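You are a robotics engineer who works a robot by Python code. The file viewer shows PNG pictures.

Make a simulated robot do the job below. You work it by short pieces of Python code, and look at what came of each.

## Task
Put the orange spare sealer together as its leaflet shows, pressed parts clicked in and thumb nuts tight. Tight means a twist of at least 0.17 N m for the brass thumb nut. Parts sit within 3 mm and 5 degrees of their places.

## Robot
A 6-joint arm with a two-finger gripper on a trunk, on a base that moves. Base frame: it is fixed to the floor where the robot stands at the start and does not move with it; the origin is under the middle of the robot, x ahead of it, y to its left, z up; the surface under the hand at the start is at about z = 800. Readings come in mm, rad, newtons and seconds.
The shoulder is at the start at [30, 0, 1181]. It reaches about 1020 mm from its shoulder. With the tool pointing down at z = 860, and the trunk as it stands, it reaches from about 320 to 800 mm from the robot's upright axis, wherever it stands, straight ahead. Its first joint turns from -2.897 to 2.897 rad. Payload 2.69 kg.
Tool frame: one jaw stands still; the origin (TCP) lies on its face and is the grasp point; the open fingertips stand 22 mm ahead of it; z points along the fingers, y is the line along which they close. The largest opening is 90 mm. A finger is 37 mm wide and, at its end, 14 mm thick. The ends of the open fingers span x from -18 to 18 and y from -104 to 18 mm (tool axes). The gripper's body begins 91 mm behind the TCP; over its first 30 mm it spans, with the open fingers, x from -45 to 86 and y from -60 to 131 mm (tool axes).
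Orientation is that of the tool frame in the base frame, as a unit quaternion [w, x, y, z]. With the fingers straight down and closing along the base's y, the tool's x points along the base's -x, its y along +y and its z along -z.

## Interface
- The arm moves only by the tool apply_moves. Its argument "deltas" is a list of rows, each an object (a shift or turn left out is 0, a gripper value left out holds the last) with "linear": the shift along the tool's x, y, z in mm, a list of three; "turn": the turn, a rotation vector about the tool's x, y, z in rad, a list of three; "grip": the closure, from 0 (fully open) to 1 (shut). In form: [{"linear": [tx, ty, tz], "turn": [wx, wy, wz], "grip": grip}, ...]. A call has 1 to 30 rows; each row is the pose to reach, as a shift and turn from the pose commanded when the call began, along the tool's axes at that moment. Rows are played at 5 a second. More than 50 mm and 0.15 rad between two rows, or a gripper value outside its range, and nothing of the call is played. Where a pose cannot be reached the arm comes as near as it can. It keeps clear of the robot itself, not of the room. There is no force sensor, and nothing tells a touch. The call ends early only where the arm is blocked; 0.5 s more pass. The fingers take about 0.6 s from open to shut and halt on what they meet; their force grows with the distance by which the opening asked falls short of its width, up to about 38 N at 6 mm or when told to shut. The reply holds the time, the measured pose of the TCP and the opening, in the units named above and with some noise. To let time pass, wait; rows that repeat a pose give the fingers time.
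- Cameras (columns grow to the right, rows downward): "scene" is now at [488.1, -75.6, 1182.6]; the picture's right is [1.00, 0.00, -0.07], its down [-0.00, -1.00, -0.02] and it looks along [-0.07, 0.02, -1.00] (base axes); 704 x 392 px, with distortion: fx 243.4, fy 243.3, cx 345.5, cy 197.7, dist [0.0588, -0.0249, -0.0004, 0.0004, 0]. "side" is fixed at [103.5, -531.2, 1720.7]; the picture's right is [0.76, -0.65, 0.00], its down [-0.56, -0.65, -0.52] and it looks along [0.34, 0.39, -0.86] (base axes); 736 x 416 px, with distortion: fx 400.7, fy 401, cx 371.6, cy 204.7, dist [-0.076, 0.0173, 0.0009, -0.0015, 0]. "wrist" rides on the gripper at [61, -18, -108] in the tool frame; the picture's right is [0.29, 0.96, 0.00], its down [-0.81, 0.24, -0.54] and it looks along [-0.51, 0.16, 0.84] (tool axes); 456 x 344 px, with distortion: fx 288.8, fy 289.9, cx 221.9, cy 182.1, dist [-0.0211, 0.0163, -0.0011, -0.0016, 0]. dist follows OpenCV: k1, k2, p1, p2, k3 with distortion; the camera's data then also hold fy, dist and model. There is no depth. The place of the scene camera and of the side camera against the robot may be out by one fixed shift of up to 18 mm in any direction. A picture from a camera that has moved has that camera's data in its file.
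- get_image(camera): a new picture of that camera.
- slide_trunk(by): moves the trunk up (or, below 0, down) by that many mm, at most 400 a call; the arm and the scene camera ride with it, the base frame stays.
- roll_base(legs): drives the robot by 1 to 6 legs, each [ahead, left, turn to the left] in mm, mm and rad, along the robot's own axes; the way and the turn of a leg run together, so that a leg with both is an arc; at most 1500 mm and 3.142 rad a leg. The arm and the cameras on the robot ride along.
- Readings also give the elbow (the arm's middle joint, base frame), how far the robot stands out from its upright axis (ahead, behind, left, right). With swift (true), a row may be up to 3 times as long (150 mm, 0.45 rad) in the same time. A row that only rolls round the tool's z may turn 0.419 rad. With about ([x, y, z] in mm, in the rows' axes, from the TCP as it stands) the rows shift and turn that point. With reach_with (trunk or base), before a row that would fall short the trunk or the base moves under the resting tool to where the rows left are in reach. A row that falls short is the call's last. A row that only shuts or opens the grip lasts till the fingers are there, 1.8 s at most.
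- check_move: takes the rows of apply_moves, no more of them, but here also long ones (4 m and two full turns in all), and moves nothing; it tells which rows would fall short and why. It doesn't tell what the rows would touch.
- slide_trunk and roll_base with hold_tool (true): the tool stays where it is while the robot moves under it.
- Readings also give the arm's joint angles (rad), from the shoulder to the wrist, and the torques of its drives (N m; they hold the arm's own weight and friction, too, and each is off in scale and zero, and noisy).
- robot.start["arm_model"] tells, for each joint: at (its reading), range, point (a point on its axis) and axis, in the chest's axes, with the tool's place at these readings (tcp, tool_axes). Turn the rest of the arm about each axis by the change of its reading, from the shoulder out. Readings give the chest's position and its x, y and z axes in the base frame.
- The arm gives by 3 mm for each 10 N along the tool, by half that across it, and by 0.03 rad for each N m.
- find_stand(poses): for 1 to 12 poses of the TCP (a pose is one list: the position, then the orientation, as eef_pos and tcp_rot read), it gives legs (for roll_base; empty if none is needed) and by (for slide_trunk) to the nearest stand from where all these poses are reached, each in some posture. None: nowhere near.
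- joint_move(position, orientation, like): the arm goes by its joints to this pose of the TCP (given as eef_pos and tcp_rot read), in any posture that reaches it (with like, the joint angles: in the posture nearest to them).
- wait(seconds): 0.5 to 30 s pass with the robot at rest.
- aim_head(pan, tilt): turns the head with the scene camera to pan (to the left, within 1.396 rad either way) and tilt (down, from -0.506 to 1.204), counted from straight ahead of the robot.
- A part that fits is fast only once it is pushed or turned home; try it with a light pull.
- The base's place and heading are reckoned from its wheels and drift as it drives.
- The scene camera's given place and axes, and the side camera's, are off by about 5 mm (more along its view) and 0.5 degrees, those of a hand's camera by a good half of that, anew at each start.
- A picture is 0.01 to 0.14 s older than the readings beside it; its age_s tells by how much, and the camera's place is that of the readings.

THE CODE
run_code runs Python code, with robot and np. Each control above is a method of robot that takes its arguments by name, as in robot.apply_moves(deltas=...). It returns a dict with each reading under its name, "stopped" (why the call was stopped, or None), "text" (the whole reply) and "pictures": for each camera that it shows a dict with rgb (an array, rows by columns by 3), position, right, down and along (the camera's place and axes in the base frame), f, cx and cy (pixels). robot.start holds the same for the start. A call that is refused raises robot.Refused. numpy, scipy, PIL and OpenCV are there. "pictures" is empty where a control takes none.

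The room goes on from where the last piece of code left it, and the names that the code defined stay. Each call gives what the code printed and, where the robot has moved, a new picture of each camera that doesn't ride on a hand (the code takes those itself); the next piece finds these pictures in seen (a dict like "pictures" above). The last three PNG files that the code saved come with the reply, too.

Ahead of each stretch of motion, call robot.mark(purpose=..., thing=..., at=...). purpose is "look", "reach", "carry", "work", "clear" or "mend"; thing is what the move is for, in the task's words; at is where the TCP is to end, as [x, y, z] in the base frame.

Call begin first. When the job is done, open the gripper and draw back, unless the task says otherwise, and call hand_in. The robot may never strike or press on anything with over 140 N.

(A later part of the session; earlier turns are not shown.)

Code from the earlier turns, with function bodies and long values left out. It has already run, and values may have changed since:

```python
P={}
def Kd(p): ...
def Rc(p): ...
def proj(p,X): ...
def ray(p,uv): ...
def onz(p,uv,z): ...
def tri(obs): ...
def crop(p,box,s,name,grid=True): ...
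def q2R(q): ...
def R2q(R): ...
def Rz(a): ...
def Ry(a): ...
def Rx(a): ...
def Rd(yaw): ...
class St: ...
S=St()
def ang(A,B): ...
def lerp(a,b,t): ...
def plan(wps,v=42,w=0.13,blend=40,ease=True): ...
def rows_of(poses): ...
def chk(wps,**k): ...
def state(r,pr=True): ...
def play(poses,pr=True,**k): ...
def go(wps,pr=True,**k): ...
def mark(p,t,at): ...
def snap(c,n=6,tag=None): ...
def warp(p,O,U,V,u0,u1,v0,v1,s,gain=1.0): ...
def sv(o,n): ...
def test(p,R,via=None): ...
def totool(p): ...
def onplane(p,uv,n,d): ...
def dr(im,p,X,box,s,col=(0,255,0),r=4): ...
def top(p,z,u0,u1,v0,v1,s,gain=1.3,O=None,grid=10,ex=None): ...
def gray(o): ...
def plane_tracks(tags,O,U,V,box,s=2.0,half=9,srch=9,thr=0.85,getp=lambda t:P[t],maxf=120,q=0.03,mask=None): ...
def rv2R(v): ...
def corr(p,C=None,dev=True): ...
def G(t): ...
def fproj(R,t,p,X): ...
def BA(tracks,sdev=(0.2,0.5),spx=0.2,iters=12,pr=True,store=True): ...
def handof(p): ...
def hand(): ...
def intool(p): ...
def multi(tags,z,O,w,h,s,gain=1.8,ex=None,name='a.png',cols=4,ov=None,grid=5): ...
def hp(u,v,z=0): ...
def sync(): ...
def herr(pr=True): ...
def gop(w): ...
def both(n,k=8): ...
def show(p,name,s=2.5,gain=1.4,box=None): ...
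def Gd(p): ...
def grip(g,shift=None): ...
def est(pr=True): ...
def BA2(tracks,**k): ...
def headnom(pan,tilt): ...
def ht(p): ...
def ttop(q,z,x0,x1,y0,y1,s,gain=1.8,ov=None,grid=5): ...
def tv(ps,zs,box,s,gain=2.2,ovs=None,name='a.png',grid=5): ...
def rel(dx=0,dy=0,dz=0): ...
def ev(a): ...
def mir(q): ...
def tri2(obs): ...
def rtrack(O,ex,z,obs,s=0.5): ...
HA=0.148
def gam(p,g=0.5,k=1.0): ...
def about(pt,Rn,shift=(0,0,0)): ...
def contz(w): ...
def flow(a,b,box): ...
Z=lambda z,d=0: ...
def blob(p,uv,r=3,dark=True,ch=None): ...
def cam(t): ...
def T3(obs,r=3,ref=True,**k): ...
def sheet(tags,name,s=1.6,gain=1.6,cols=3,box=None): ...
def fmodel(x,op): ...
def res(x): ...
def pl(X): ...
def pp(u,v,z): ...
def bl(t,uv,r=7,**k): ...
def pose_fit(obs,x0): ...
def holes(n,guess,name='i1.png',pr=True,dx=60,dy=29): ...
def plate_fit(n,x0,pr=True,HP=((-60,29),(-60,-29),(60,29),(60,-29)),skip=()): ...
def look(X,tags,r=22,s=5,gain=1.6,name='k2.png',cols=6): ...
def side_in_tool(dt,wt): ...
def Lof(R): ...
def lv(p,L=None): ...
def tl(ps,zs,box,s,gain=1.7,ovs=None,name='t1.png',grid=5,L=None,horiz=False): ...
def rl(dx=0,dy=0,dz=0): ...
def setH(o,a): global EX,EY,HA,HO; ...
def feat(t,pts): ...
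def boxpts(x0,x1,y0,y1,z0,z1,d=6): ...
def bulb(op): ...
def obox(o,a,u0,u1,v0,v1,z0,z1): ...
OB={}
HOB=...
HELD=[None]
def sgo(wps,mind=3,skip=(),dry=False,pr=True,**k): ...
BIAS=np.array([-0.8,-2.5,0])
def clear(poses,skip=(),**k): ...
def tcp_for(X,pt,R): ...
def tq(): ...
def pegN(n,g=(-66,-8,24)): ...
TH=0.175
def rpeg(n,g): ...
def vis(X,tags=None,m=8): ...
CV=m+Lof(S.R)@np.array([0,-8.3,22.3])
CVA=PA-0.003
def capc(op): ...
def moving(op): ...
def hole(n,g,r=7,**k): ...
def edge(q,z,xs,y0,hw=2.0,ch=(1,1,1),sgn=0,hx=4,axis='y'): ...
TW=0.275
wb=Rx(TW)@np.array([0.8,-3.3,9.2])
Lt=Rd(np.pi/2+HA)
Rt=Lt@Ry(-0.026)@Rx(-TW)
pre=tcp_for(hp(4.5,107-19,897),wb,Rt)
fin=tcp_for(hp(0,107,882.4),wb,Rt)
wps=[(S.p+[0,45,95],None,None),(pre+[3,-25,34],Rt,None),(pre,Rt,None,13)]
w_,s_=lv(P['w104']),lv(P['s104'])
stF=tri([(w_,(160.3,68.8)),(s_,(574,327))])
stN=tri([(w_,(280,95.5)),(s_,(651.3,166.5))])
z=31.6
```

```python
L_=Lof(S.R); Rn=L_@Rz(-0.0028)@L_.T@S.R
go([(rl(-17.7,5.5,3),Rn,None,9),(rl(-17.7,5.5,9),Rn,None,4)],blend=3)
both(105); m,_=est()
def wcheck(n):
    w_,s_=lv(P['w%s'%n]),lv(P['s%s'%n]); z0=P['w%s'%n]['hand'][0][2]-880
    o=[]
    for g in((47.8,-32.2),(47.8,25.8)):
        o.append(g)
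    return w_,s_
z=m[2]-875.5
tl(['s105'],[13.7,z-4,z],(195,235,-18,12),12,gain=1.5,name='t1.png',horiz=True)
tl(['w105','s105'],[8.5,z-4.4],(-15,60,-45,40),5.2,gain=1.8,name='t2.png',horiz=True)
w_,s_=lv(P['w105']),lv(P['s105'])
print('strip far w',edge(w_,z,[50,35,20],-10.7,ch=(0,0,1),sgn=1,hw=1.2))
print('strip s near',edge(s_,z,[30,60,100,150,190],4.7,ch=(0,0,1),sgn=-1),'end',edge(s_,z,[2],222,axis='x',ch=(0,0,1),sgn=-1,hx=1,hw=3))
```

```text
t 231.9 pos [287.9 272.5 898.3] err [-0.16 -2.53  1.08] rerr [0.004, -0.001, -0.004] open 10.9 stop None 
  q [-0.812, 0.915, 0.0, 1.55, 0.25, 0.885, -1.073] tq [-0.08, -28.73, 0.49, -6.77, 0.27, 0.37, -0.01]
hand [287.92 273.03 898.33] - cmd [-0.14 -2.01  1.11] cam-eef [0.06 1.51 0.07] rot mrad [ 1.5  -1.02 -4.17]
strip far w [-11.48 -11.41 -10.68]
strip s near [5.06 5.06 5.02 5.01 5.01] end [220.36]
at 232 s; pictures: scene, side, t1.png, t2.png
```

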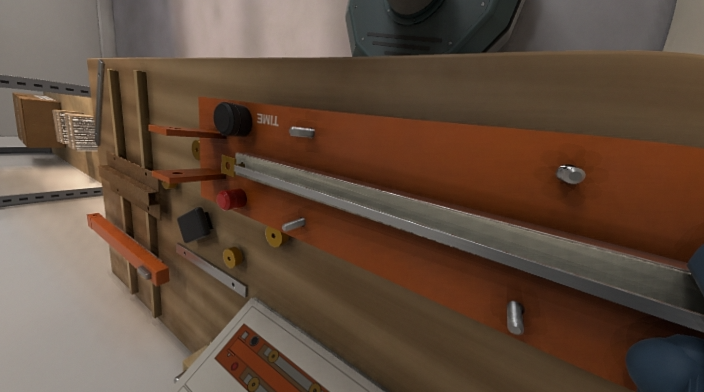

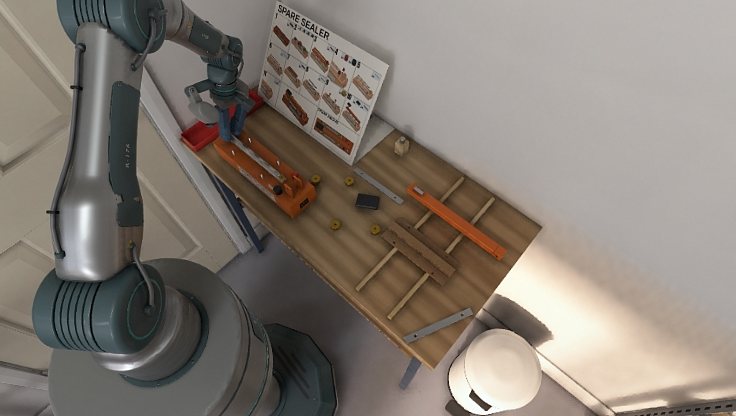

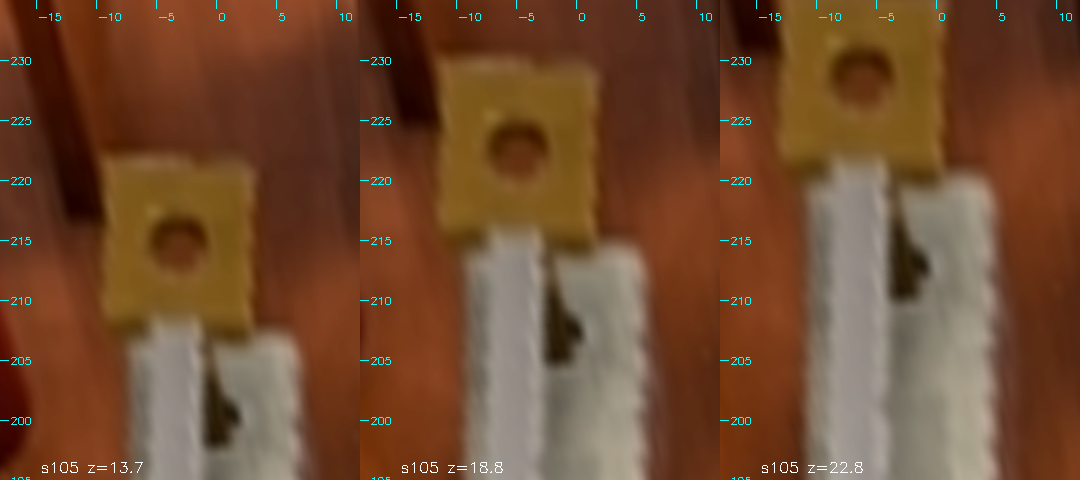

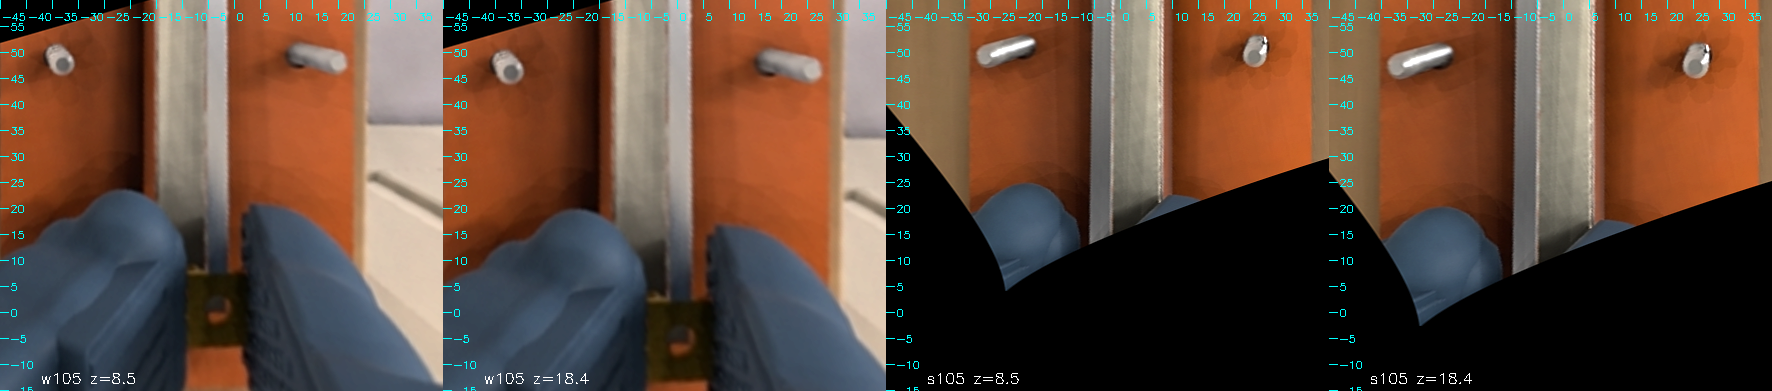

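```python
go([(rl(-1.1,0,1.0),None,None,2),(rl(-1.1,0,6.6),None,None,2.3)],blend=1,ease=False)
both(106); m,_=est()
z=m[2]-875.5
tl(['s106'],[13.7,z],(195,235,-18,12),12,gain=1.5,name='t1.png',horiz=True)
tl(['w106','s106'],[8.5,z-4.4],(-15,60,-45,40),5.2,gain=1.8,name='t2.png',horiz=True)
tl(['w106'],[8.5,z-4],(-12,14,-16,10),16,gain=3,name='t3.png',horiz=True)
```

```text
t 233.1 pos [288.3 274.1 890.4] err [ 0.39 -2.02 -0.22] rerr [0.003, -0.002, -0.004] open 10.9 stop None 
  q [-0.813, 0.93, 0.0, 1.543, 0.251, 0.878, -1.075] tq [-1.19, -29.15, -0.16, -7.13, 0.06, 0.27, 0.0]
hand [288.51 274.04 890.81] - cmd [ 0.6  -2.09  0.19] cam-eef [ 0.61 -0.18  1.16] rot mrad [ 2.19 -0.17 -4.83]
at 233 s; pictures: scene, side, t1.png, t2.png, t3.png
```

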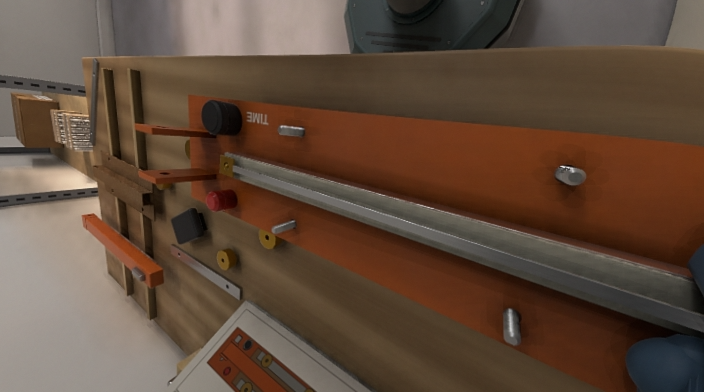

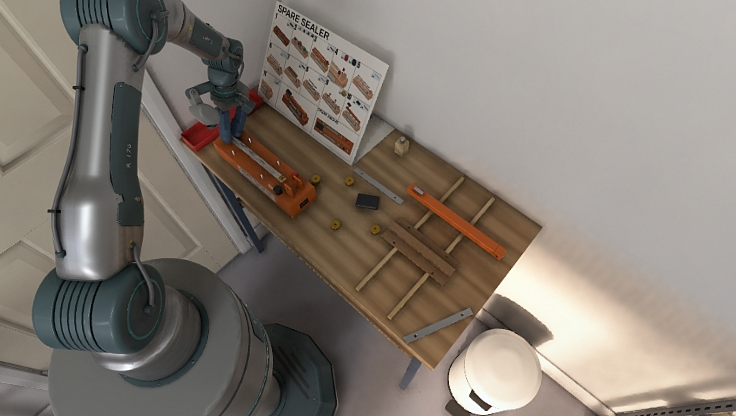

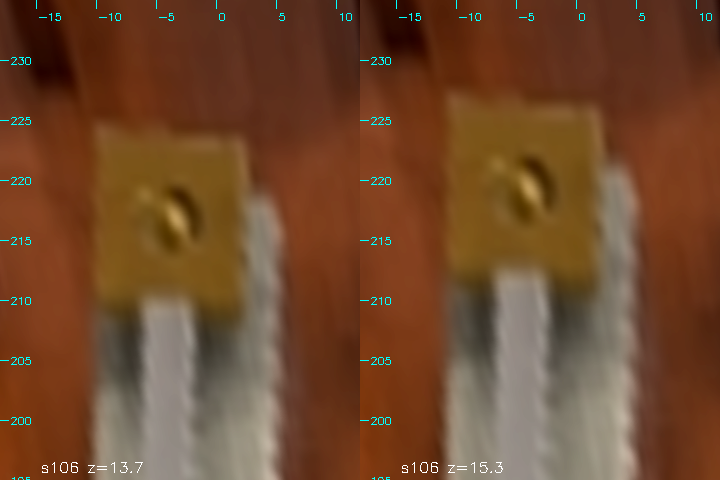

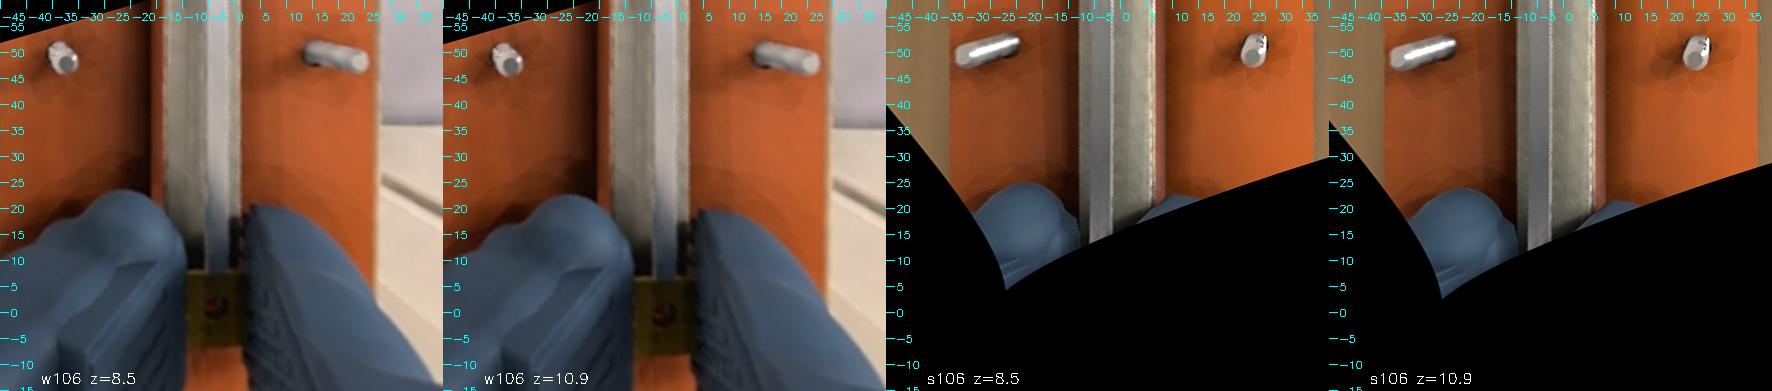

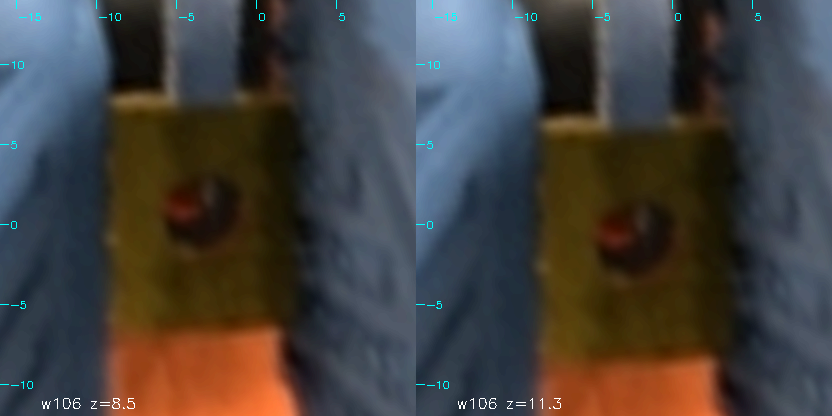

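```python
play([(rl(0.2,0,1.6),S.R,S.g)])
play([(S.p,S.R,gop(18))])
both(107); m,_=est()
z=m[2]-876.5
tl(['s107'],[z-4,z],(195,235,-18,12),12,gain=1.8,name='t1.png',horiz=True)
tl(['w107','s107'],[z],(-15,60,-45,40),7,gain=2,name='t2.png',horiz=True)
```

```text
t 233.5 pos [288.4 274.  890. ] err [ 0.46 -1.93  0.98] rerr [0.004, -0.001, -0.004] open 10.9 stop None 
  q [-0.813, 0.93, 0.0, 1.543, 0.251, 0.878, -1.075] tq [-0.2, -27.38, 0.18, -6.91, -0.22, 0.22, 0.21]
t 234.1 pos [288.9 274.6 890.2] err [ 0.96 -1.33  1.18] rerr [0.001, 0.002, -0.007] open 18.1 stop None 
  q [-0.812, 0.932, 0.0, 1.541, 0.251, 0.88, -1.073] tq [-1.0, -29.59, 0.0, -6.62, 0.15, 0.37, 0.02]
hand [288.81 274.23 890.1 ] - cmd [ 0.87 -1.7   1.08] cam-eef [-0.25 -1.06 -0.29] rot mrad [ 2.59  0.33 -6.4 ]
at 234 s; pictures: scene, side, t1.png, t2.png
```

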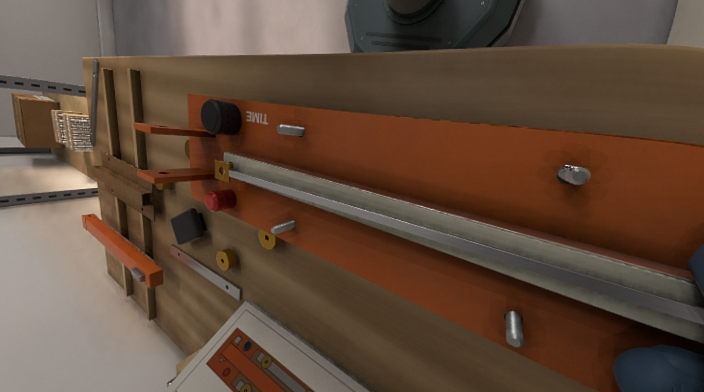

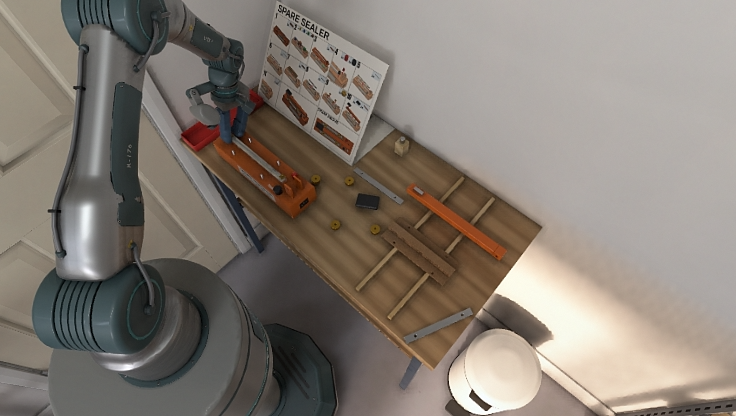

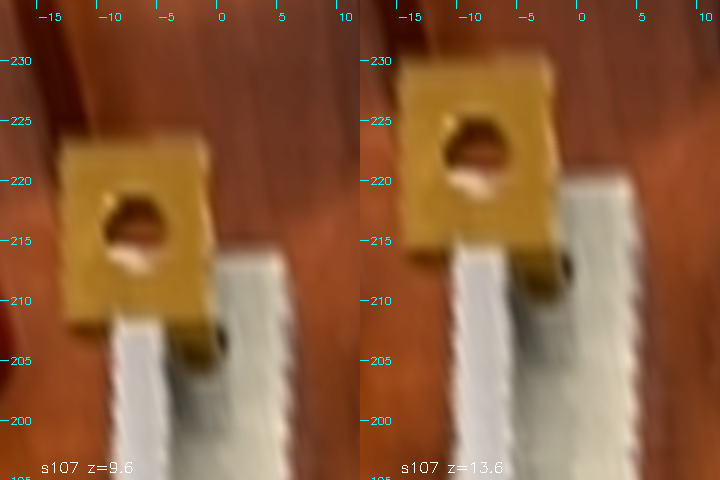

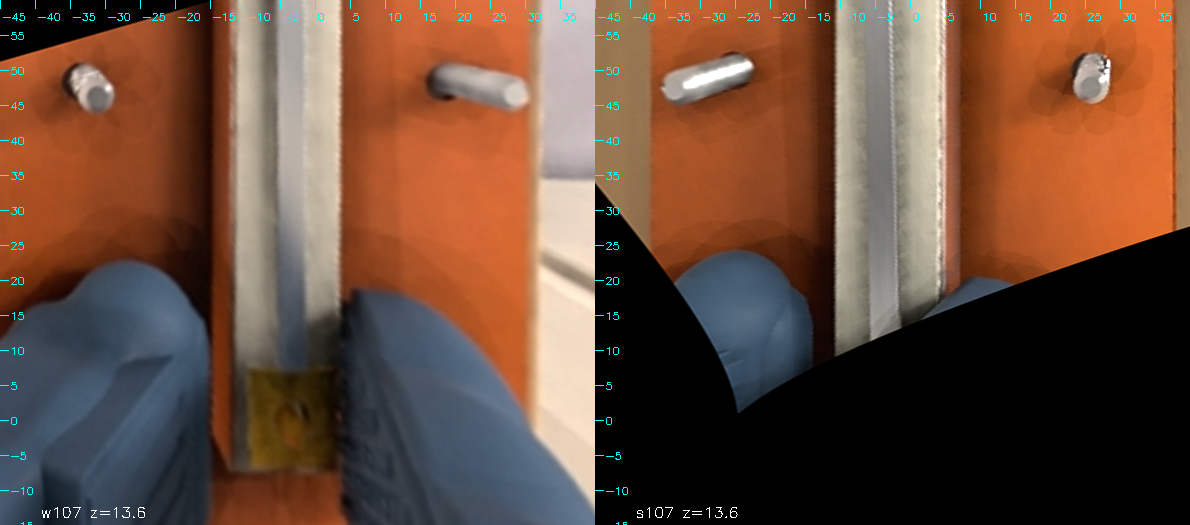

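```python
HELD[0]=None
L_=Lof(S.R); Rn=L_@Rx(-TW)
tg=rl(202.5,0.8,-3.6)
mark('mend','heating wire',tg)
wps=[(rl(3,1.5,-19),None,gop(21),14),(rl(198,1.8,-20),Rn,gop(21)),(tg+[0,0,5],Rn,gop(21),9)]
if sgo(wps,blend=10,mind=0.8,skip=[('fixed','rail')]):
    both(108); m,_=est()
    tl(['w108','s108'],[m[2]-881.8,m[2]-875.5],(-15,45,-35,25),7.5,gain=2,name='t2.png',horiz=True)
```

```text
clearance: ['fixed/knob 1.4 @8/8', 'moving/lamp 3.3 @8/8', 'moving/stud+29+60 4.5 @3/8', 'moving/rail 4.8 @1/8', 'moving/stud+29-60 5.0 @6/8', 'fixed/rpeg+ 6.7 @1/8']
8 rows; every row is in reach
t 236.0 pos [314.6  74.2 897.7] err [-0.24 -1.02  0.08] rerr [0.004, 0.007, 0.001] open 21.1 stop None 
  q [-0.511, 0.766, 0.0, 1.913, 0.161, 0.724, -1.332] tq [-1.51, -25.29, -0.04, -5.31, -0.03, 0.49, 0.09]
hand [314.44  73.81 897.66] - cmd [-0.4  -1.41  0.05] cam-eef [-0.46 -1.1  -0.1 ] rot mrad [4.95 5.44 0.  ]
at 236 s; pictures: scene, side, t2.png
```

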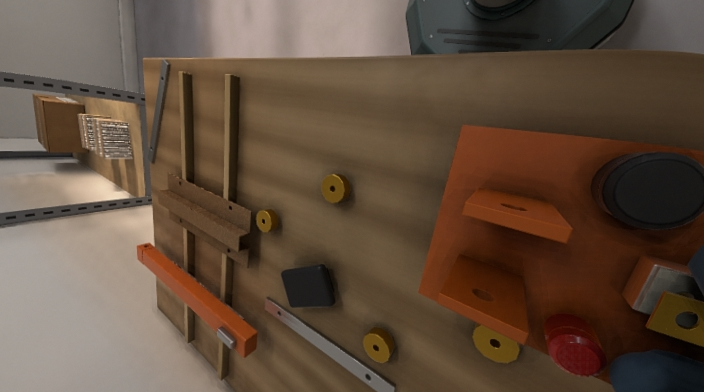

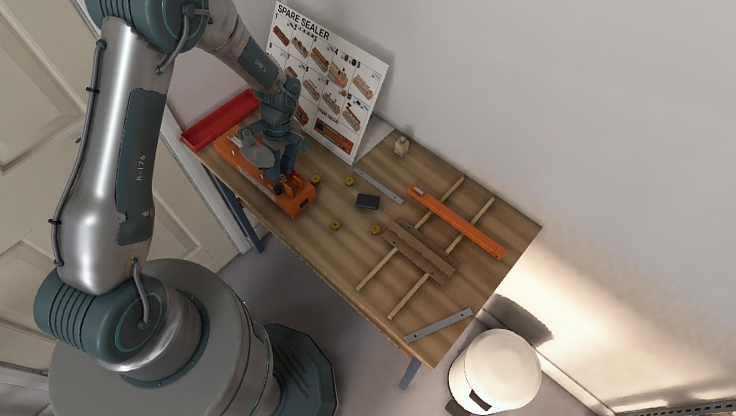

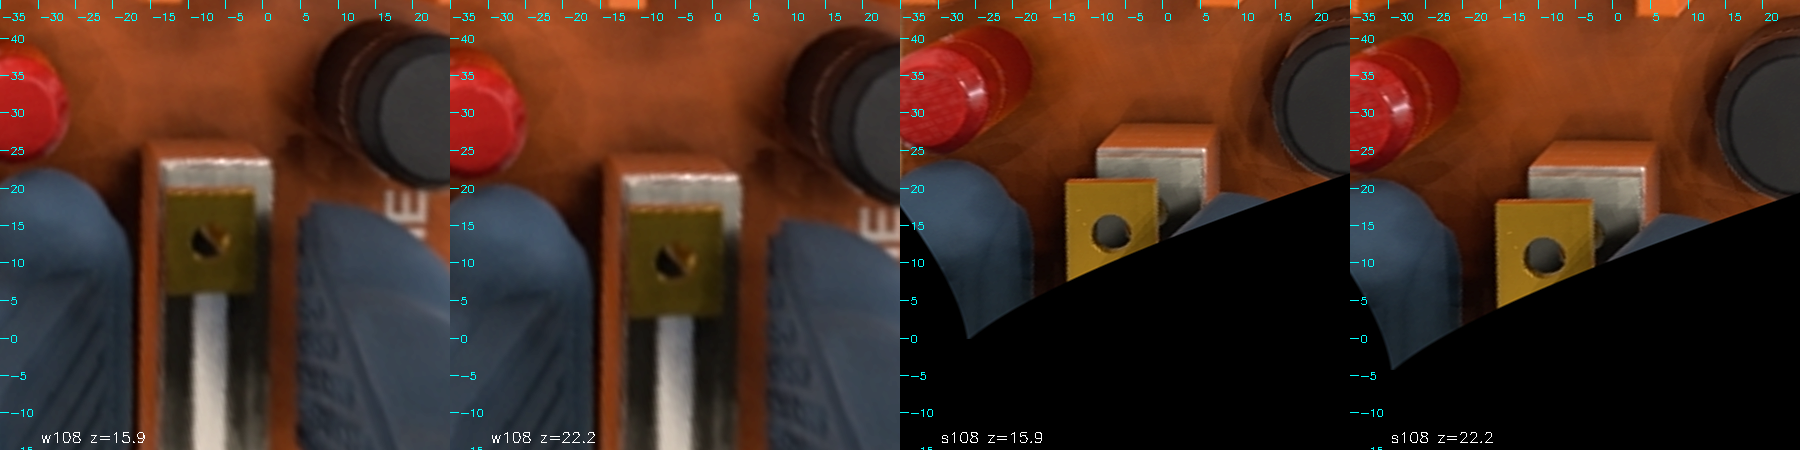

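```python
p1=rl(0,0.4,4.3)
play([(rl(0,0.3,2.5),S.R,S.g),(p1,S.R,S.g),(p1,S.R,gop(17.5))],pr=False)
play([(p1,S.R,gop(13.7))])
both(109); m,_=est()
tl(['w109','s109'],[m[2]-881.8,m[2]-876.5],(-15,45,-35,25),7.5,gain=2,name='t2.png',horiz=True)
```

```text
t 238.2 pos [313.6  74.3 894.9] err [-0.85 -0.86  1.58] rerr [0.003, 0.002, -0.001] open 14.2 stop None 
  q [-0.513, 0.771, 0.0, 1.916, 0.159, 0.714, -1.326] tq [-0.67, -24.91, 0.35, -5.38, -0.08, 0.56, 0.01]
hand [313.92  73.86 894.74] - cmd [-0.53 -1.31  1.42] cam-eef [ 0.91 -1.27 -0.45] rot mrad [ 2.68  3.19 -1.02]
at 238 s; pictures: scene, side, t2.png
```

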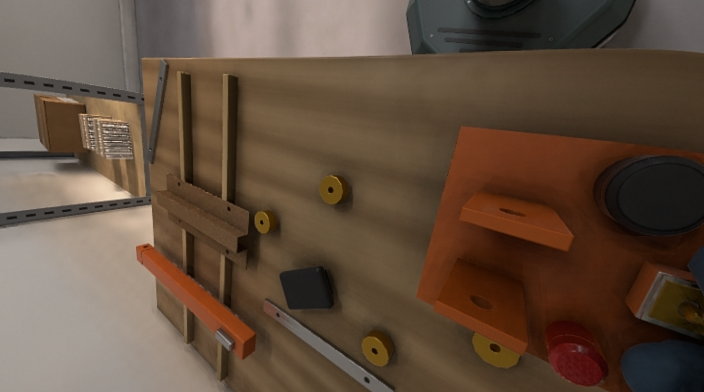

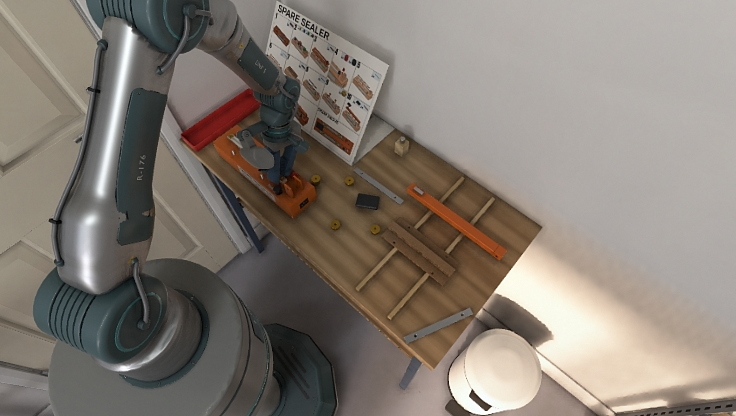

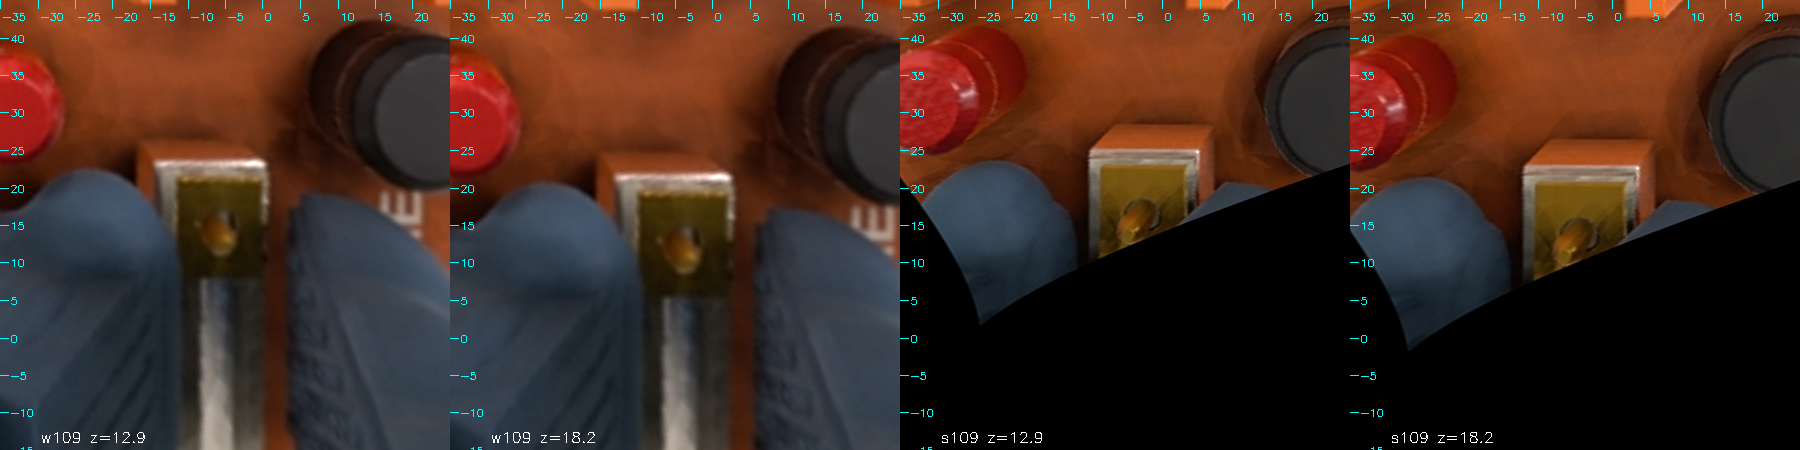

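```python
HOB['rail']=(-8,8,-115,115,864,876.6)
Lc=Rd(np.pi/2+CVA); Rc_=Lc@Rx(-TH)
yk=22*np.sin(TH)-12.5*np.tan(TH)-10.4
gc=np.r_[CV[:2],812.8+1.2+22*np.cos(TH)]-Lc@np.array([0,yk,0])-BIAS
mark('clear','heating wire',S.p+[0,0,45])
wps=[(S.p+[0,1,45],None,gop(17),18),(np.array([400,-130,940.]),Rc_,gop(29)),(gc+Lc@[0,3,-52],Rc_,gop(29)),(gc+Lc@[0,2.5,-19],Rc_,gop(29),16)]
mark('reach','brown cover',gc)
if sgo(wps,blend=16,mind=1,skip=[('fixed','rail'),('moving','rail')]):
    both(110); m,_=est()
    tl(['w110','s110'],[m[2]-827,m[2]-812.8],(-110,110,-55,35),4.5,gain=1.8,name='t1.png',horiz=True,grid=10)
```

```text
clearance: ['fixed/knob 6.1 @1/15', 'moving/rpeg- 7.4 @1/15', 'fixed/coverhat 7.6 @15/15', 'fixed/rpeg- 8.7 @1/15', 'moving/lamp 9.0 @1/15', 'moving/coverhat 9.5 @15/15']
15 rows; every row is in reach
t 242.4 pos [ 460.1 -296.9  853.5] err [-0.52 -1.59 -1.16] rerr [0.006, 0.003, -0.005] open 28.8 stop None 
  q [0.211, 0.939, 0.0, 1.651, -0.079, 0.719, -1.833] tq [-0.87, -28.39, 0.28, -6.3, -0.03, 0.26, 0.08]
hand [ 459.79 -297.13  853.82] - cmd [-0.83 -1.82 -0.84] cam-eef [-0.87 -0.65  0.92] rot mrad [ 3.79  3.99 -7.91]
at 242 s; pictures: scene, side, t1.png
```

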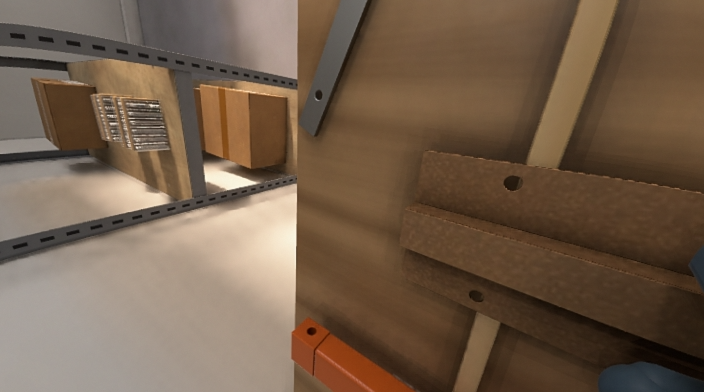

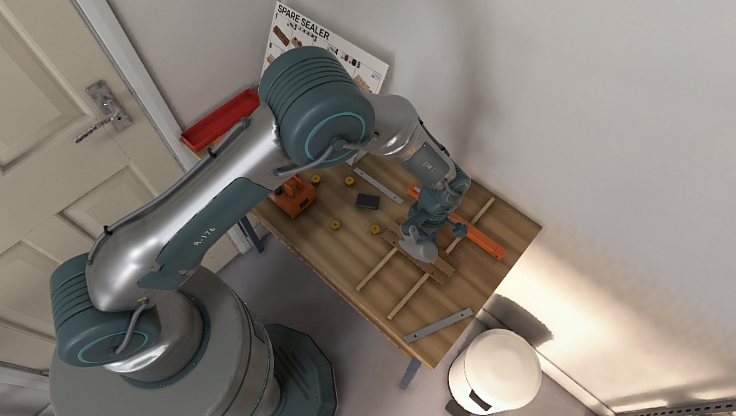

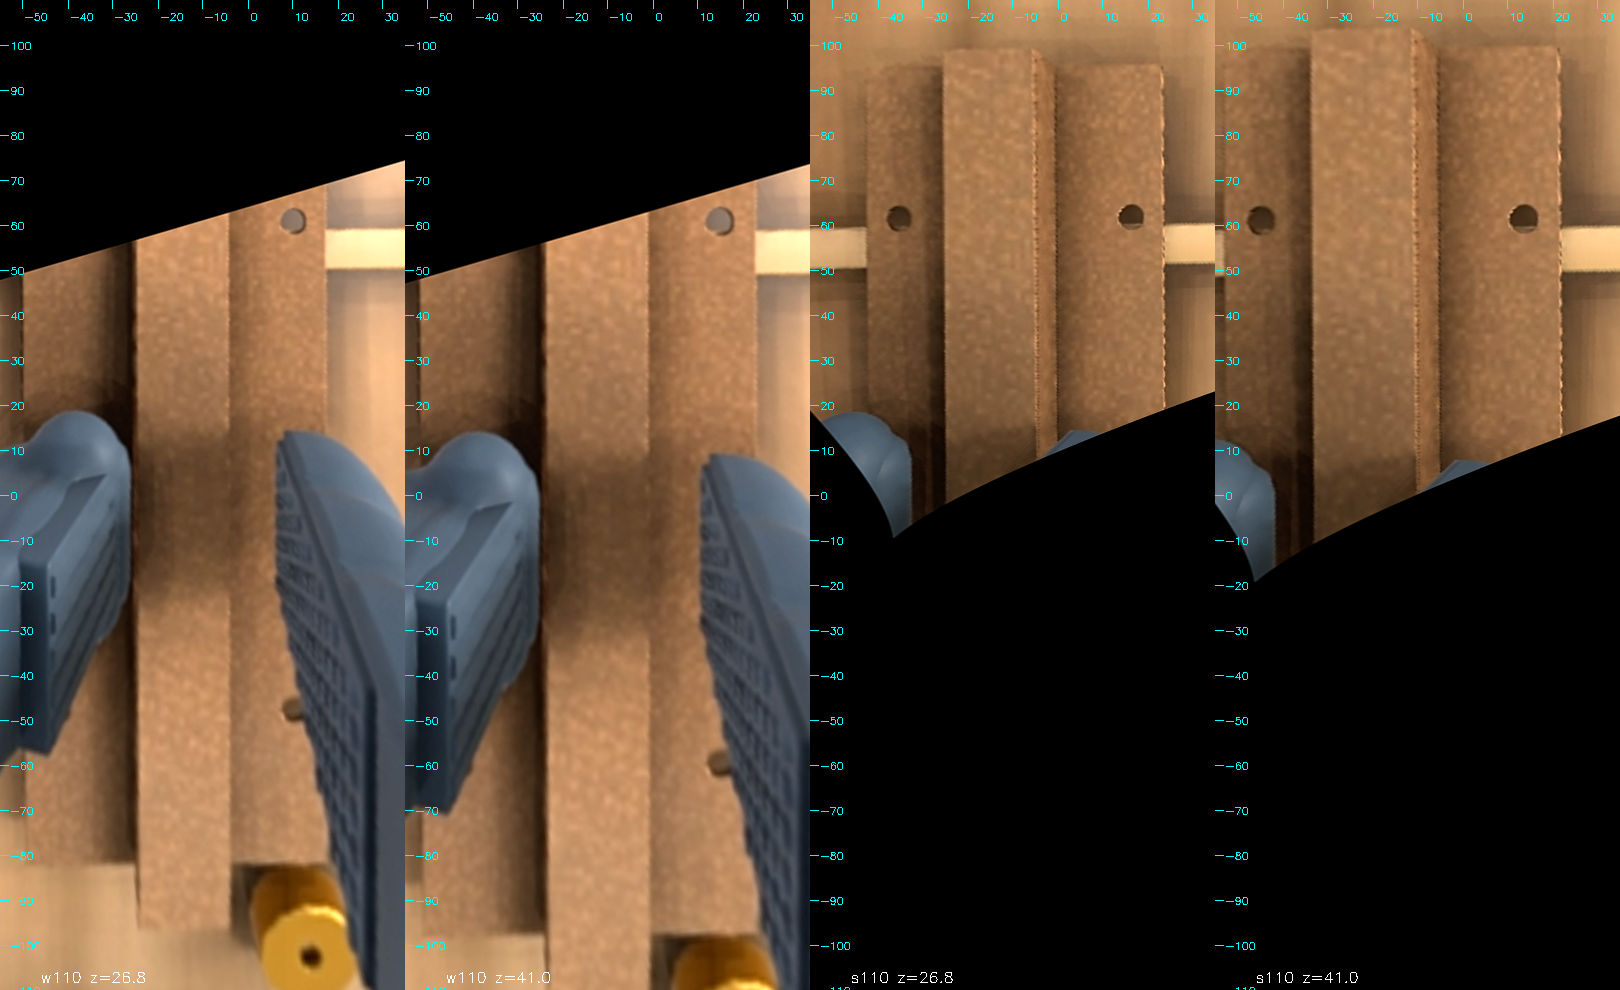

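View /workdir/runs/start0

```text
880M	/workdir/runs/start0
1004K	/workdir/runs/start0/a.png
936K	/workdir/runs/start0/b.png
1.2M	/workdir/runs/start0/c.png
316K	/workdir/runs/start0/f1.png
640K	/workdir/runs/start0/g1.png
296K	/workdir/runs/start0/g2.png
528K	/workdir/runs/start0/g3.png
300K	/workdir/runs/start0/g4.png
616K	/workdir/runs/start0/h1.png
944K	/workdir/runs/start0/h2.png
144K	/workdir/runs/start0/i1.png
1.1M	/workdir/runs/start0/i2.png
284K	/workdir/runs/start0/i3.png
1.1M	/workdir/runs/start0/j1.png
860K	/workdir/runs/start0/j2.png
740K	/workdir/runs/start0/k1.png
312K	/workdir/runs/start0/k2.png
276K	/workdir/runs/start0/k3.png
1.3M	/workdir/runs/start0/l1.png
460K	/workdir/runs/start0/l2.png
764K	/workdir/runs/start0/m1.png
1008K	/workdir/runs/start0/m2.png
600K	/workdir/runs/start0/n1.png
648K	/workdir/runs/start0/n2.png
608K	/workdir/runs/start0/n3.png
4.0K	/workdir/runs/start0/now.json
1.2M	/workdir/runs/start0/o1.png
1.3M	/workdir/runs/start0/o2.png
623M	/workdir/runs/start0/pics
4.0K	/workdir/runs/start0/pics/000_scene.json
336K	/workdir/runs/start0/pics/000_scene.png
4.0K	/workdir/runs/start0/pics/000_side.json
420K	/workdir/runs/start0/pics/000_side.png
4.0K	/workdir/runs/start0/pics/000_wrist.json
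192K	/workdir/runs/start0/pics/000_wrist.png
4.0K	/workdir/runs/start0/pics/001_scene.json
336K	/workdir/runs/start0/pics/001_scene.png
4.0K	/workdir/runs/start0/pics/001_side.json
420K	/workdir/runs/start0/pics/001_side.png
4.0K	/workdir/runs/start0/pics/002_scene.json
336K	/workdir/runs/start0/pics/002_scene.png
4.0K	/workdir/runs/start0/pics/003_side.json
420K	/workdir/runs/start0/pics/003_side.png
4.0K	/workdir/runs/start0/pics/004_wrist.json
192K	/workdir/runs/start0/pics/004_wrist.png
4.0K	/workdir/runs/start0/pics/005_scene.json
336K	/workdir/runs/start0/pics/005_scene.png
4.0K	/workdir/runs/start0/pics/006_scene.json
336K	/workdir/runs/start0/pics/006_scene.png
4.0K	/workdir/runs/start0/pics/007_scene.json
336K	/workdir/runs/start0/pics/007_scene.png
4.0K	/workdir/runs/start0/pics/008_scene.json
336K	/workdir/runs/start0/pics/008_scene.png
4.0K	/workdir/runs/start0/pics/009_scene.json
336K	/workdir/runs/start0/pics/009_scene.png
4.0K	/workdir/runs/start0/pics/010_scene.json
336K	/workdir/runs/start0/pics/010_scene.png
4.0K	/workdir/runs/start0/pics/011_scene.json
336K	/workdir/runs/start0/pics/011_scene.png
4.0K	/workdir/runs/start0/pics/012_scene.json
336K	/workdir/runs/start0/pics/012_scene.png
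4.0K	/workdir/runs/start0/pics/013_scene.json
336K	/workdir/runs/start0/pics/013_scene.png
4.0K	/workdir/runs/start0/pics/014_scene.json
336K	/workdir/runs/start0/pics/014_scene.png
4.0K	/workdir/runs/start0/pics/015_side.json
420K	/workdir/runs/start0/pics/015_side.png
4.0K	/workdir/runs/start0/pics/016_side.json
420K	/workdir/runs/start0/pics/016_side.png
4.0K	/workdir/runs/start0/pics/017_side.json
420K	/workdir/runs/start0/pics/017_side.png
4.0K	/workdir/runs/start0/pics/018_side.json
420K	/workdir/runs/start0/pics/018_side.png
4.0K	/workdir/runs/start0/pics/019_side.json
420K	/workdir/runs/start0/pics/019_side.png
4.0K	/workdir/runs/start0/pics/020_side.json
420K	/workdir/runs/start0/pics/020_side.png
4.0K	/workdir/runs/start0/pics/021_side.json
420K	/workdir/runs/start0/pics/021_side.png
4.0K	/workdir/runs/start0/pics/022_side.json
420K	/workdir/runs/start0/pics/022_side.png
4.0K	/workdir/runs/start0/pics/023_side.json
420K	/workdir/runs/start0/pics/023_side.png
4.0K	/workdir/runs/start0/pics/024_side.json
420K	/workdir/runs/start0/pics/024_side.png
4.0K	/workdir/runs/start0/pics/025_side.json
420K	/workdir/runs/start0/pics/025_side.png
4.0K	/workdir/runs/start0/pics/026_side.json
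420K	/workdir/runs/start0/pics/026_side.png
4.0K	/workdir/runs/start0/pics/027_side.json
420K	/workdir/runs/start0/pics/027_side.png
4.0K	/workdir/runs/start0/pics/028_side.json
420K	/workdir/runs/start0/pics/028_side.png
4.0K	/workdir/runs/start0/pics/029_side.json
420K	/workdir/runs/start0/pics/029_side.png
4.0K	/workdir/runs/start0/pics/030_side.json
420K	/workdir/runs/start0/pics/030_side.png
4.0K	/workdir/runs/start0/pics/031_wrist.json
188K	/workdir/runs/start0/pics/031_wrist.png
4.0K	/workdir/runs/start0/pics/032_wrist.json
192K	/workdir/runs/start0/pics/032_wrist.png
4.0K	/workdir/runs/start0/pics/033_wrist.json
192K	/workdir/runs/start0/pics/033_wrist.png
4.0K	/workdir/runs/start0/pics/034_wrist.json
188K	/workdir/runs/start0/pics/034_wrist.png
4.0K	/workdir/runs/start0/pics/035_wrist.json
188K	/workdir/runs/start0/pics/035_wrist.png
4.0K	/workdir/runs/start0/pics/036_wrist.json
188K	/workdir/runs/start0/pics/036_wrist.png
4.0K	/workdir/runs/start0/pics/037_wrist.json
188K	/workdir/runs/start0/pics/037_wrist.png
4.0K	/workdir/runs/start0/pics/038_wrist.json
188K	/workdir/runs/start0/pics/038_wrist.png
4.0K	/workdir/runs/start0/pics/039_wrist.json
192K	/workdir/runs/start0/pics/039_wrist.png
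4.0K	/workdir/runs/start0/pics/040_wrist.json
188K	/workdir/runs/start0/pics/040_wrist.png
4.0K	/workdir/runs/start0/pics/041_side.json
420K	/workdir/runs/start0/pics/041_side.png
4.0K	/workdir/runs/start0/pics/043_scene.json
324K	/workdir/runs/start0/pics/043_scene.png
4.0K	/workdir/runs/start0/pics/044_scene.json
324K	/workdir/runs/start0/pics/044_scene.png
4.0K	/workdir/runs/start0/pics/045_scene.json
324K	/workdir/runs/start0/pics/045_scene.png
4.0K	/workdir/runs/start0/pics/046_scene.json
324K	/workdir/runs/start0/pics/046_scene.png
4.0K	/workdir/runs/start0/pics/047_scene.json
324K	/workdir/runs/start0/pics/047_scene.png
4.0K	/workdir/runs/start0/pics/048_scene.json
324K	/workdir/runs/start0/pics/048_scene.png
4.0K	/workdir/runs/start0/pics/049_scene.json
324K	/workdir/runs/start0/pics/049_scene.png
4.0K	/workdir/runs/start0/pics/050_scene.json
324K	/workdir/runs/start0/pics/050_scene.png
4.0K	/workdir/runs/start0/pics/051_scene.json
324K	/workdir/runs/start0/pics/051_scene.png
4.0K	/workdir/runs/start0/pics/052_scene.json
324K	/workdir/runs/start0/pics/052_scene.png
4.0K	/workdir/runs/start0/pics/053_scene.json
324K	/workdir/runs/start0/pics/053_scene.png
4.0K	/workdir/runs/start0/pics/053_side.json
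420K	/workdir/runs/start0/pics/053_side.png
4.0K	/workdir/runs/start0/pics/055_scene.json
324K	/workdir/runs/start0/pics/055_scene.png
4.0K	/workdir/runs/start0/pics/055_side.json
420K	/workdir/runs/start0/pics/055_side.png
4.0K	/workdir/runs/start0/pics/057_scene.json
308K	/workdir/runs/start0/pics/057_scene.png
4.0K	/workdir/runs/start0/pics/058_scene.json
308K	/workdir/runs/start0/pics/058_scene.png
4.0K	/workdir/runs/start0/pics/059_scene.json
308K	/workdir/runs/start0/pics/059_scene.png
4.0K	/workdir/runs/start0/pics/060_scene.json
308K	/workdir/runs/start0/pics/060_scene.png
4.0K	/workdir/runs/start0/pics/061_scene.json
308K	/workdir/runs/start0/pics/061_scene.png
4.0K	/workdir/runs/start0/pics/062_scene.json
308K	/workdir/runs/start0/pics/062_scene.png
4.0K	/workdir/runs/start0/pics/064_scene.json
324K	/workdir/runs/start0/pics/064_scene.png
4.0K	/workdir/runs/start0/pics/065_scene.json
324K	/workdir/runs/start0/pics/065_scene.png
4.0K	/workdir/runs/start0/pics/066_scene.json
324K	/workdir/runs/start0/pics/066_scene.png
4.0K	/workdir/runs/start0/pics/067_scene.json
324K	/workdir/runs/start0/pics/067_scene.png
4.0K	/workdir/runs/start0/pics/068_scene.json
324K	/workdir/runs/start0/pics/068_scene.png
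4.0K	/workdir/runs/start0/pics/069_scene.json
324K	/workdir/runs/start0/pics/069_scene.png
4.0K	/workdir/runs/start0/pics/070_scene.json
324K	/workdir/runs/start0/pics/070_scene.png
4.0K	/workdir/runs/start0/pics/071_scene.json
324K	/workdir/runs/start0/pics/071_scene.png
4.0K	/workdir/runs/start0/pics/072_scene.json
324K	/workdir/runs/start0/pics/072_scene.png
4.0K	/workdir/runs/start0/pics/073_scene.json
324K	/workdir/runs/start0/pics/073_scene.png
4.0K	/workdir/runs/start0/pics/074_scene.json
324K	/workdir/runs/start0/pics/074_scene.png
< truncated lines 183-4572 >
4.0K	/workdir/runs/start0/pics/908_scene.json
316K	/workdir/runs/start0/pics/908_scene.png
4.0K	/workdir/runs/start0/pics/909_scene.json
316K	/workdir/runs/start0/pics/909_scene.png
4.0K	/workdir/runs/start0/pics/910_scene.json
316K	/workdir/runs/start0/pics/910_scene.png
4.0K	/workdir/runs/start0/pics/911_scene.json
316K	/workdir/runs/start0/pics/911_scene.png
4.0K	/workdir/runs/start0/pics/913_wrist.json
180K	/workdir/runs/start0/pics/913_wrist.png
4.0K	/workdir/runs/start0/pics/914_wrist.json
180K	/workdir/runs/start0/pics/914_wrist.png
4.0K	/workdir/runs/start0/pics/915_wrist.json
184K	/workdir/runs/start0/pics/915_wrist.png
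4.0K	/workdir/runs/start0/pics/916_wrist.json
180K	/workdir/runs/start0/pics/916_wrist.png
4.0K	/workdir/runs/start0/pics/917_scene.json
316K	/workdir/runs/start0/pics/917_scene.png
4.0K	/workdir/runs/start0/pics/918_scene.json
316K	/workdir/runs/start0/pics/918_scene.png
4.0K	/workdir/runs/start0/pics/919_scene.json
316K	/workdir/runs/start0/pics/919_scene.png
4.0K	/workdir/runs/start0/pics/920_scene.json
316K	/workdir/runs/start0/pics/920_scene.png
4.0K	/workdir/runs/start0/pics/921_scene.json
316K	/workdir/runs/start0/pics/921_scene.png
4.0K	/workdir/runs/start0/pics/921_side.json
416K	/workdir/runs/start0/pics/921_side.png
4.0K	/workdir/runs/start0/pics/923_wrist.json
180K	/workdir/runs/start0/pics/923_wrist.png
4.0K	/workdir/runs/start0/pics/924_wrist.json
192K	/workdir/runs/start0/pics/924_wrist.png
4.0K	/workdir/runs/start0/pics/925_wrist.json
184K	/workdir/runs/start0/pics/925_wrist.png
4.0K	/workdir/runs/start0/pics/926_wrist.json
184K	/workdir/runs/start0/pics/926_wrist.png
4.0K	/workdir/runs/start0/pics/927_wrist.json
180K	/workdir/runs/start0/pics/927_wrist.png
4.0K	/workdir/runs/start0/pics/928_wrist.json
180K	/workdir/runs/start0/pics/928_wrist.png
4.0K	/workdir/runs/start0/pics/929_wrist.json
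180K	/workdir/runs/start0/pics/929_wrist.png
4.0K	/workdir/runs/start0/pics/930_wrist.json
180K	/workdir/runs/start0/pics/930_wrist.png
4.0K	/workdir/runs/start0/pics/931_wrist.json
180K	/workdir/runs/start0/pics/931_wrist.png
4.0K	/workdir/runs/start0/pics/932_wrist.json
184K	/workdir/runs/start0/pics/932_wrist.png
4.0K	/workdir/runs/start0/pics/933_wrist.json
180K	/workdir/runs/start0/pics/933_wrist.png
4.0K	/workdir/runs/start0/pics/934_wrist.json
180K	/workdir/runs/start0/pics/934_wrist.png
4.0K	/workdir/runs/start0/pics/935_wrist.json
180K	/workdir/runs/start0/pics/935_wrist.png
4.0K	/workdir/runs/start0/pics/936_scene.json
316K	/workdir/runs/start0/pics/936_scene.png
4.0K	/workdir/runs/start0/pics/937_scene.json
320K	/workdir/runs/start0/pics/937_scene.png
4.0K	/workdir/runs/start0/pics/938_scene.json
320K	/workdir/runs/start0/pics/938_scene.png
4.0K	/workdir/runs/start0/pics/939_scene.json
320K	/workdir/runs/start0/pics/939_scene.png
4.0K	/workdir/runs/start0/pics/940_scene.json
316K	/workdir/runs/start0/pics/940_scene.png
4.0K	/workdir/runs/start0/pics/941_scene.json
316K	/workdir/runs/start0/pics/941_scene.png
4.0K	/workdir/runs/start0/pics/942_scene.json
316K	/workdir/runs/start0/pics/942_scene.png
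4.0K	/workdir/runs/start0/pics/943_scene.json
320K	/workdir/runs/start0/pics/943_scene.png
4.0K	/workdir/runs/start0/pics/944_scene.json
316K	/workdir/runs/start0/pics/944_scene.png
4.0K	/workdir/runs/start0/pics/945_scene.json
320K	/workdir/runs/start0/pics/945_scene.png
4.0K	/workdir/runs/start0/pics/946_scene.json
320K	/workdir/runs/start0/pics/946_scene.png
4.0K	/workdir/runs/start0/pics/947_scene.json
320K	/workdir/runs/start0/pics/947_scene.png
4.0K	/workdir/runs/start0/pics/948_scene.json
320K	/workdir/runs/start0/pics/948_scene.png
4.0K	/workdir/runs/start0/pics/948_side.json
416K	/workdir/runs/start0/pics/948_side.png
4.0K	/workdir/runs/start0/pics/953_wrist.json
176K	/workdir/runs/start0/pics/953_wrist.png
4.0K	/workdir/runs/start0/pics/954_wrist.json
180K	/workdir/runs/start0/pics/954_wrist.png
4.0K	/workdir/runs/start0/pics/955_wrist.json
180K	/workdir/runs/start0/pics/955_wrist.png
4.0K	/workdir/runs/start0/pics/956_wrist.json
176K	/workdir/runs/start0/pics/956_wrist.png
4.0K	/workdir/runs/start0/pics/957_wrist.json
180K	/workdir/runs/start0/pics/957_wrist.png
4.0K	/workdir/runs/start0/pics/958_wrist.json
180K	/workdir/runs/start0/pics/958_wrist.png
4.0K	/workdir/runs/start0/pics/959_wrist.json
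180K	/workdir/runs/start0/pics/959_wrist.png
4.0K	/workdir/runs/start0/pics/960_wrist.json
180K	/workdir/runs/start0/pics/960_wrist.png
4.0K	/workdir/runs/start0/pics/961_wrist.json
180K	/workdir/runs/start0/pics/961_wrist.png
4.0K	/workdir/runs/start0/pics/962_scene.json
320K	/workdir/runs/start0/pics/962_scene.png
4.0K	/workdir/runs/start0/pics/963_scene.json
320K	/workdir/runs/start0/pics/963_scene.png
4.0K	/workdir/runs/start0/pics/964_scene.json
320K	/workdir/runs/start0/pics/964_scene.png
4.0K	/workdir/runs/start0/pics/965_scene.json
316K	/workdir/runs/start0/pics/965_scene.png
4.0K	/workdir/runs/start0/pics/966_scene.json
320K	/workdir/runs/start0/pics/966_scene.png
4.0K	/workdir/runs/start0/pics/967_scene.json
320K	/workdir/runs/start0/pics/967_scene.png
4.0K	/workdir/runs/start0/pics/968_scene.json
320K	/workdir/runs/start0/pics/968_scene.png
4.0K	/workdir/runs/start0/pics/969_scene.json
316K	/workdir/runs/start0/pics/969_scene.png
4.0K	/workdir/runs/start0/pics/970_scene.json
320K	/workdir/runs/start0/pics/970_scene.png
4.0K	/workdir/runs/start0/pics/970_side.json
416K	/workdir/runs/start0/pics/970_side.png
4.0K	/workdir/runs/start0/pics/972_wrist.json
184K	/workdir/runs/start0/pics/972_wrist.png
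4.0K	/workdir/runs/start0/pics/973_wrist.json
180K	/workdir/runs/start0/pics/973_wrist.png
4.0K	/workdir/runs/start0/pics/974_wrist.json
180K	/workdir/runs/start0/pics/974_wrist.png
4.0K	/workdir/runs/start0/pics/975_wrist.json
184K	/workdir/runs/start0/pics/975_wrist.png
4.0K	/workdir/runs/start0/pics/976_scene.json
316K	/workdir/runs/start0/pics/976_scene.png
4.0K	/workdir/runs/start0/pics/977_scene.json
320K	/workdir/runs/start0/pics/977_scene.png
4.0K	/workdir/runs/start0/pics/978_scene.json
320K	/workdir/runs/start0/pics/978_scene.png
4.0K	/workdir/runs/start0/pics/979_scene.json
320K	/workdir/runs/start0/pics/979_scene.png
4.0K	/workdir/runs/start0/pics/981_wrist.json
180K	/workdir/runs/start0/pics/981_wrist.png
4.0K	/workdir/runs/start0/pics/982_wrist.json
180K	/workdir/runs/start0/pics/982_wrist.png
4.0K	/workdir/runs/start0/pics/983_wrist.json
180K	/workdir/runs/start0/pics/983_wrist.png
4.0K	/workdir/runs/start0/pics/984_wrist.json
176K	/workdir/runs/start0/pics/984_wrist.png
4.0K	/workdir/runs/start0/pics/985_scene.json
320K	/workdir/runs/start0/pics/985_scene.png
4.0K	/workdir/runs/start0/pics/986_scene.json
316K	/workdir/runs/start0/pics/986_scene.png
4.0K	/workdir/runs/start0/pics/987_scene.json
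320K	/workdir/runs/start0/pics/987_scene.png
4.0K	/workdir/runs/start0/pics/988_scene.json
320K	/workdir/runs/start0/pics/988_scene.png
4.0K	/workdir/runs/start0/pics/990_wrist.json
184K	/workdir/runs/start0/pics/990_wrist.png
4.0K	/workdir/runs/start0/pics/991_wrist.json
184K	/workdir/runs/start0/pics/991_wrist.png
4.0K	/workdir/runs/start0/pics/992_wrist.json
180K	/workdir/runs/start0/pics/992_wrist.png
4.0K	/workdir/runs/start0/pics/993_wrist.json
184K	/workdir/runs/start0/pics/993_wrist.png
4.0K	/workdir/runs/start0/pics/994_scene.json
320K	/workdir/runs/start0/pics/994_scene.png
4.0K	/workdir/runs/start0/pics/995_scene.json
316K	/workdir/runs/start0/pics/995_scene.png
4.0K	/workdir/runs/start0/pics/996_scene.json
316K	/workdir/runs/start0/pics/996_scene.png
4.0K	/workdir/runs/start0/pics/997_scene.json
316K	/workdir/runs/start0/pics/997_scene.png
4.0K	/workdir/runs/start0/pics/998_scene.json
316K	/workdir/runs/start0/pics/998_scene.png
4.0K	/workdir/runs/start0/pics/998_side.json
416K	/workdir/runs/start0/pics/998_side.png
0	/workdir/runs/start0/printed.txt
812K	/workdir/runs/start0/scene.png
1.1M	/workdir/runs/start0/side.png
888K	/workdir/runs/start0/t1.png
392K	/workdir/runs/start0/t2.png
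140K	/workdir/runs/start0/t3.png
700K	/workdir/runs/start0/u1.png
600K	/workdir/runs/start0/u2.png
460K	/workdir/runs/start0/wrist.png
```

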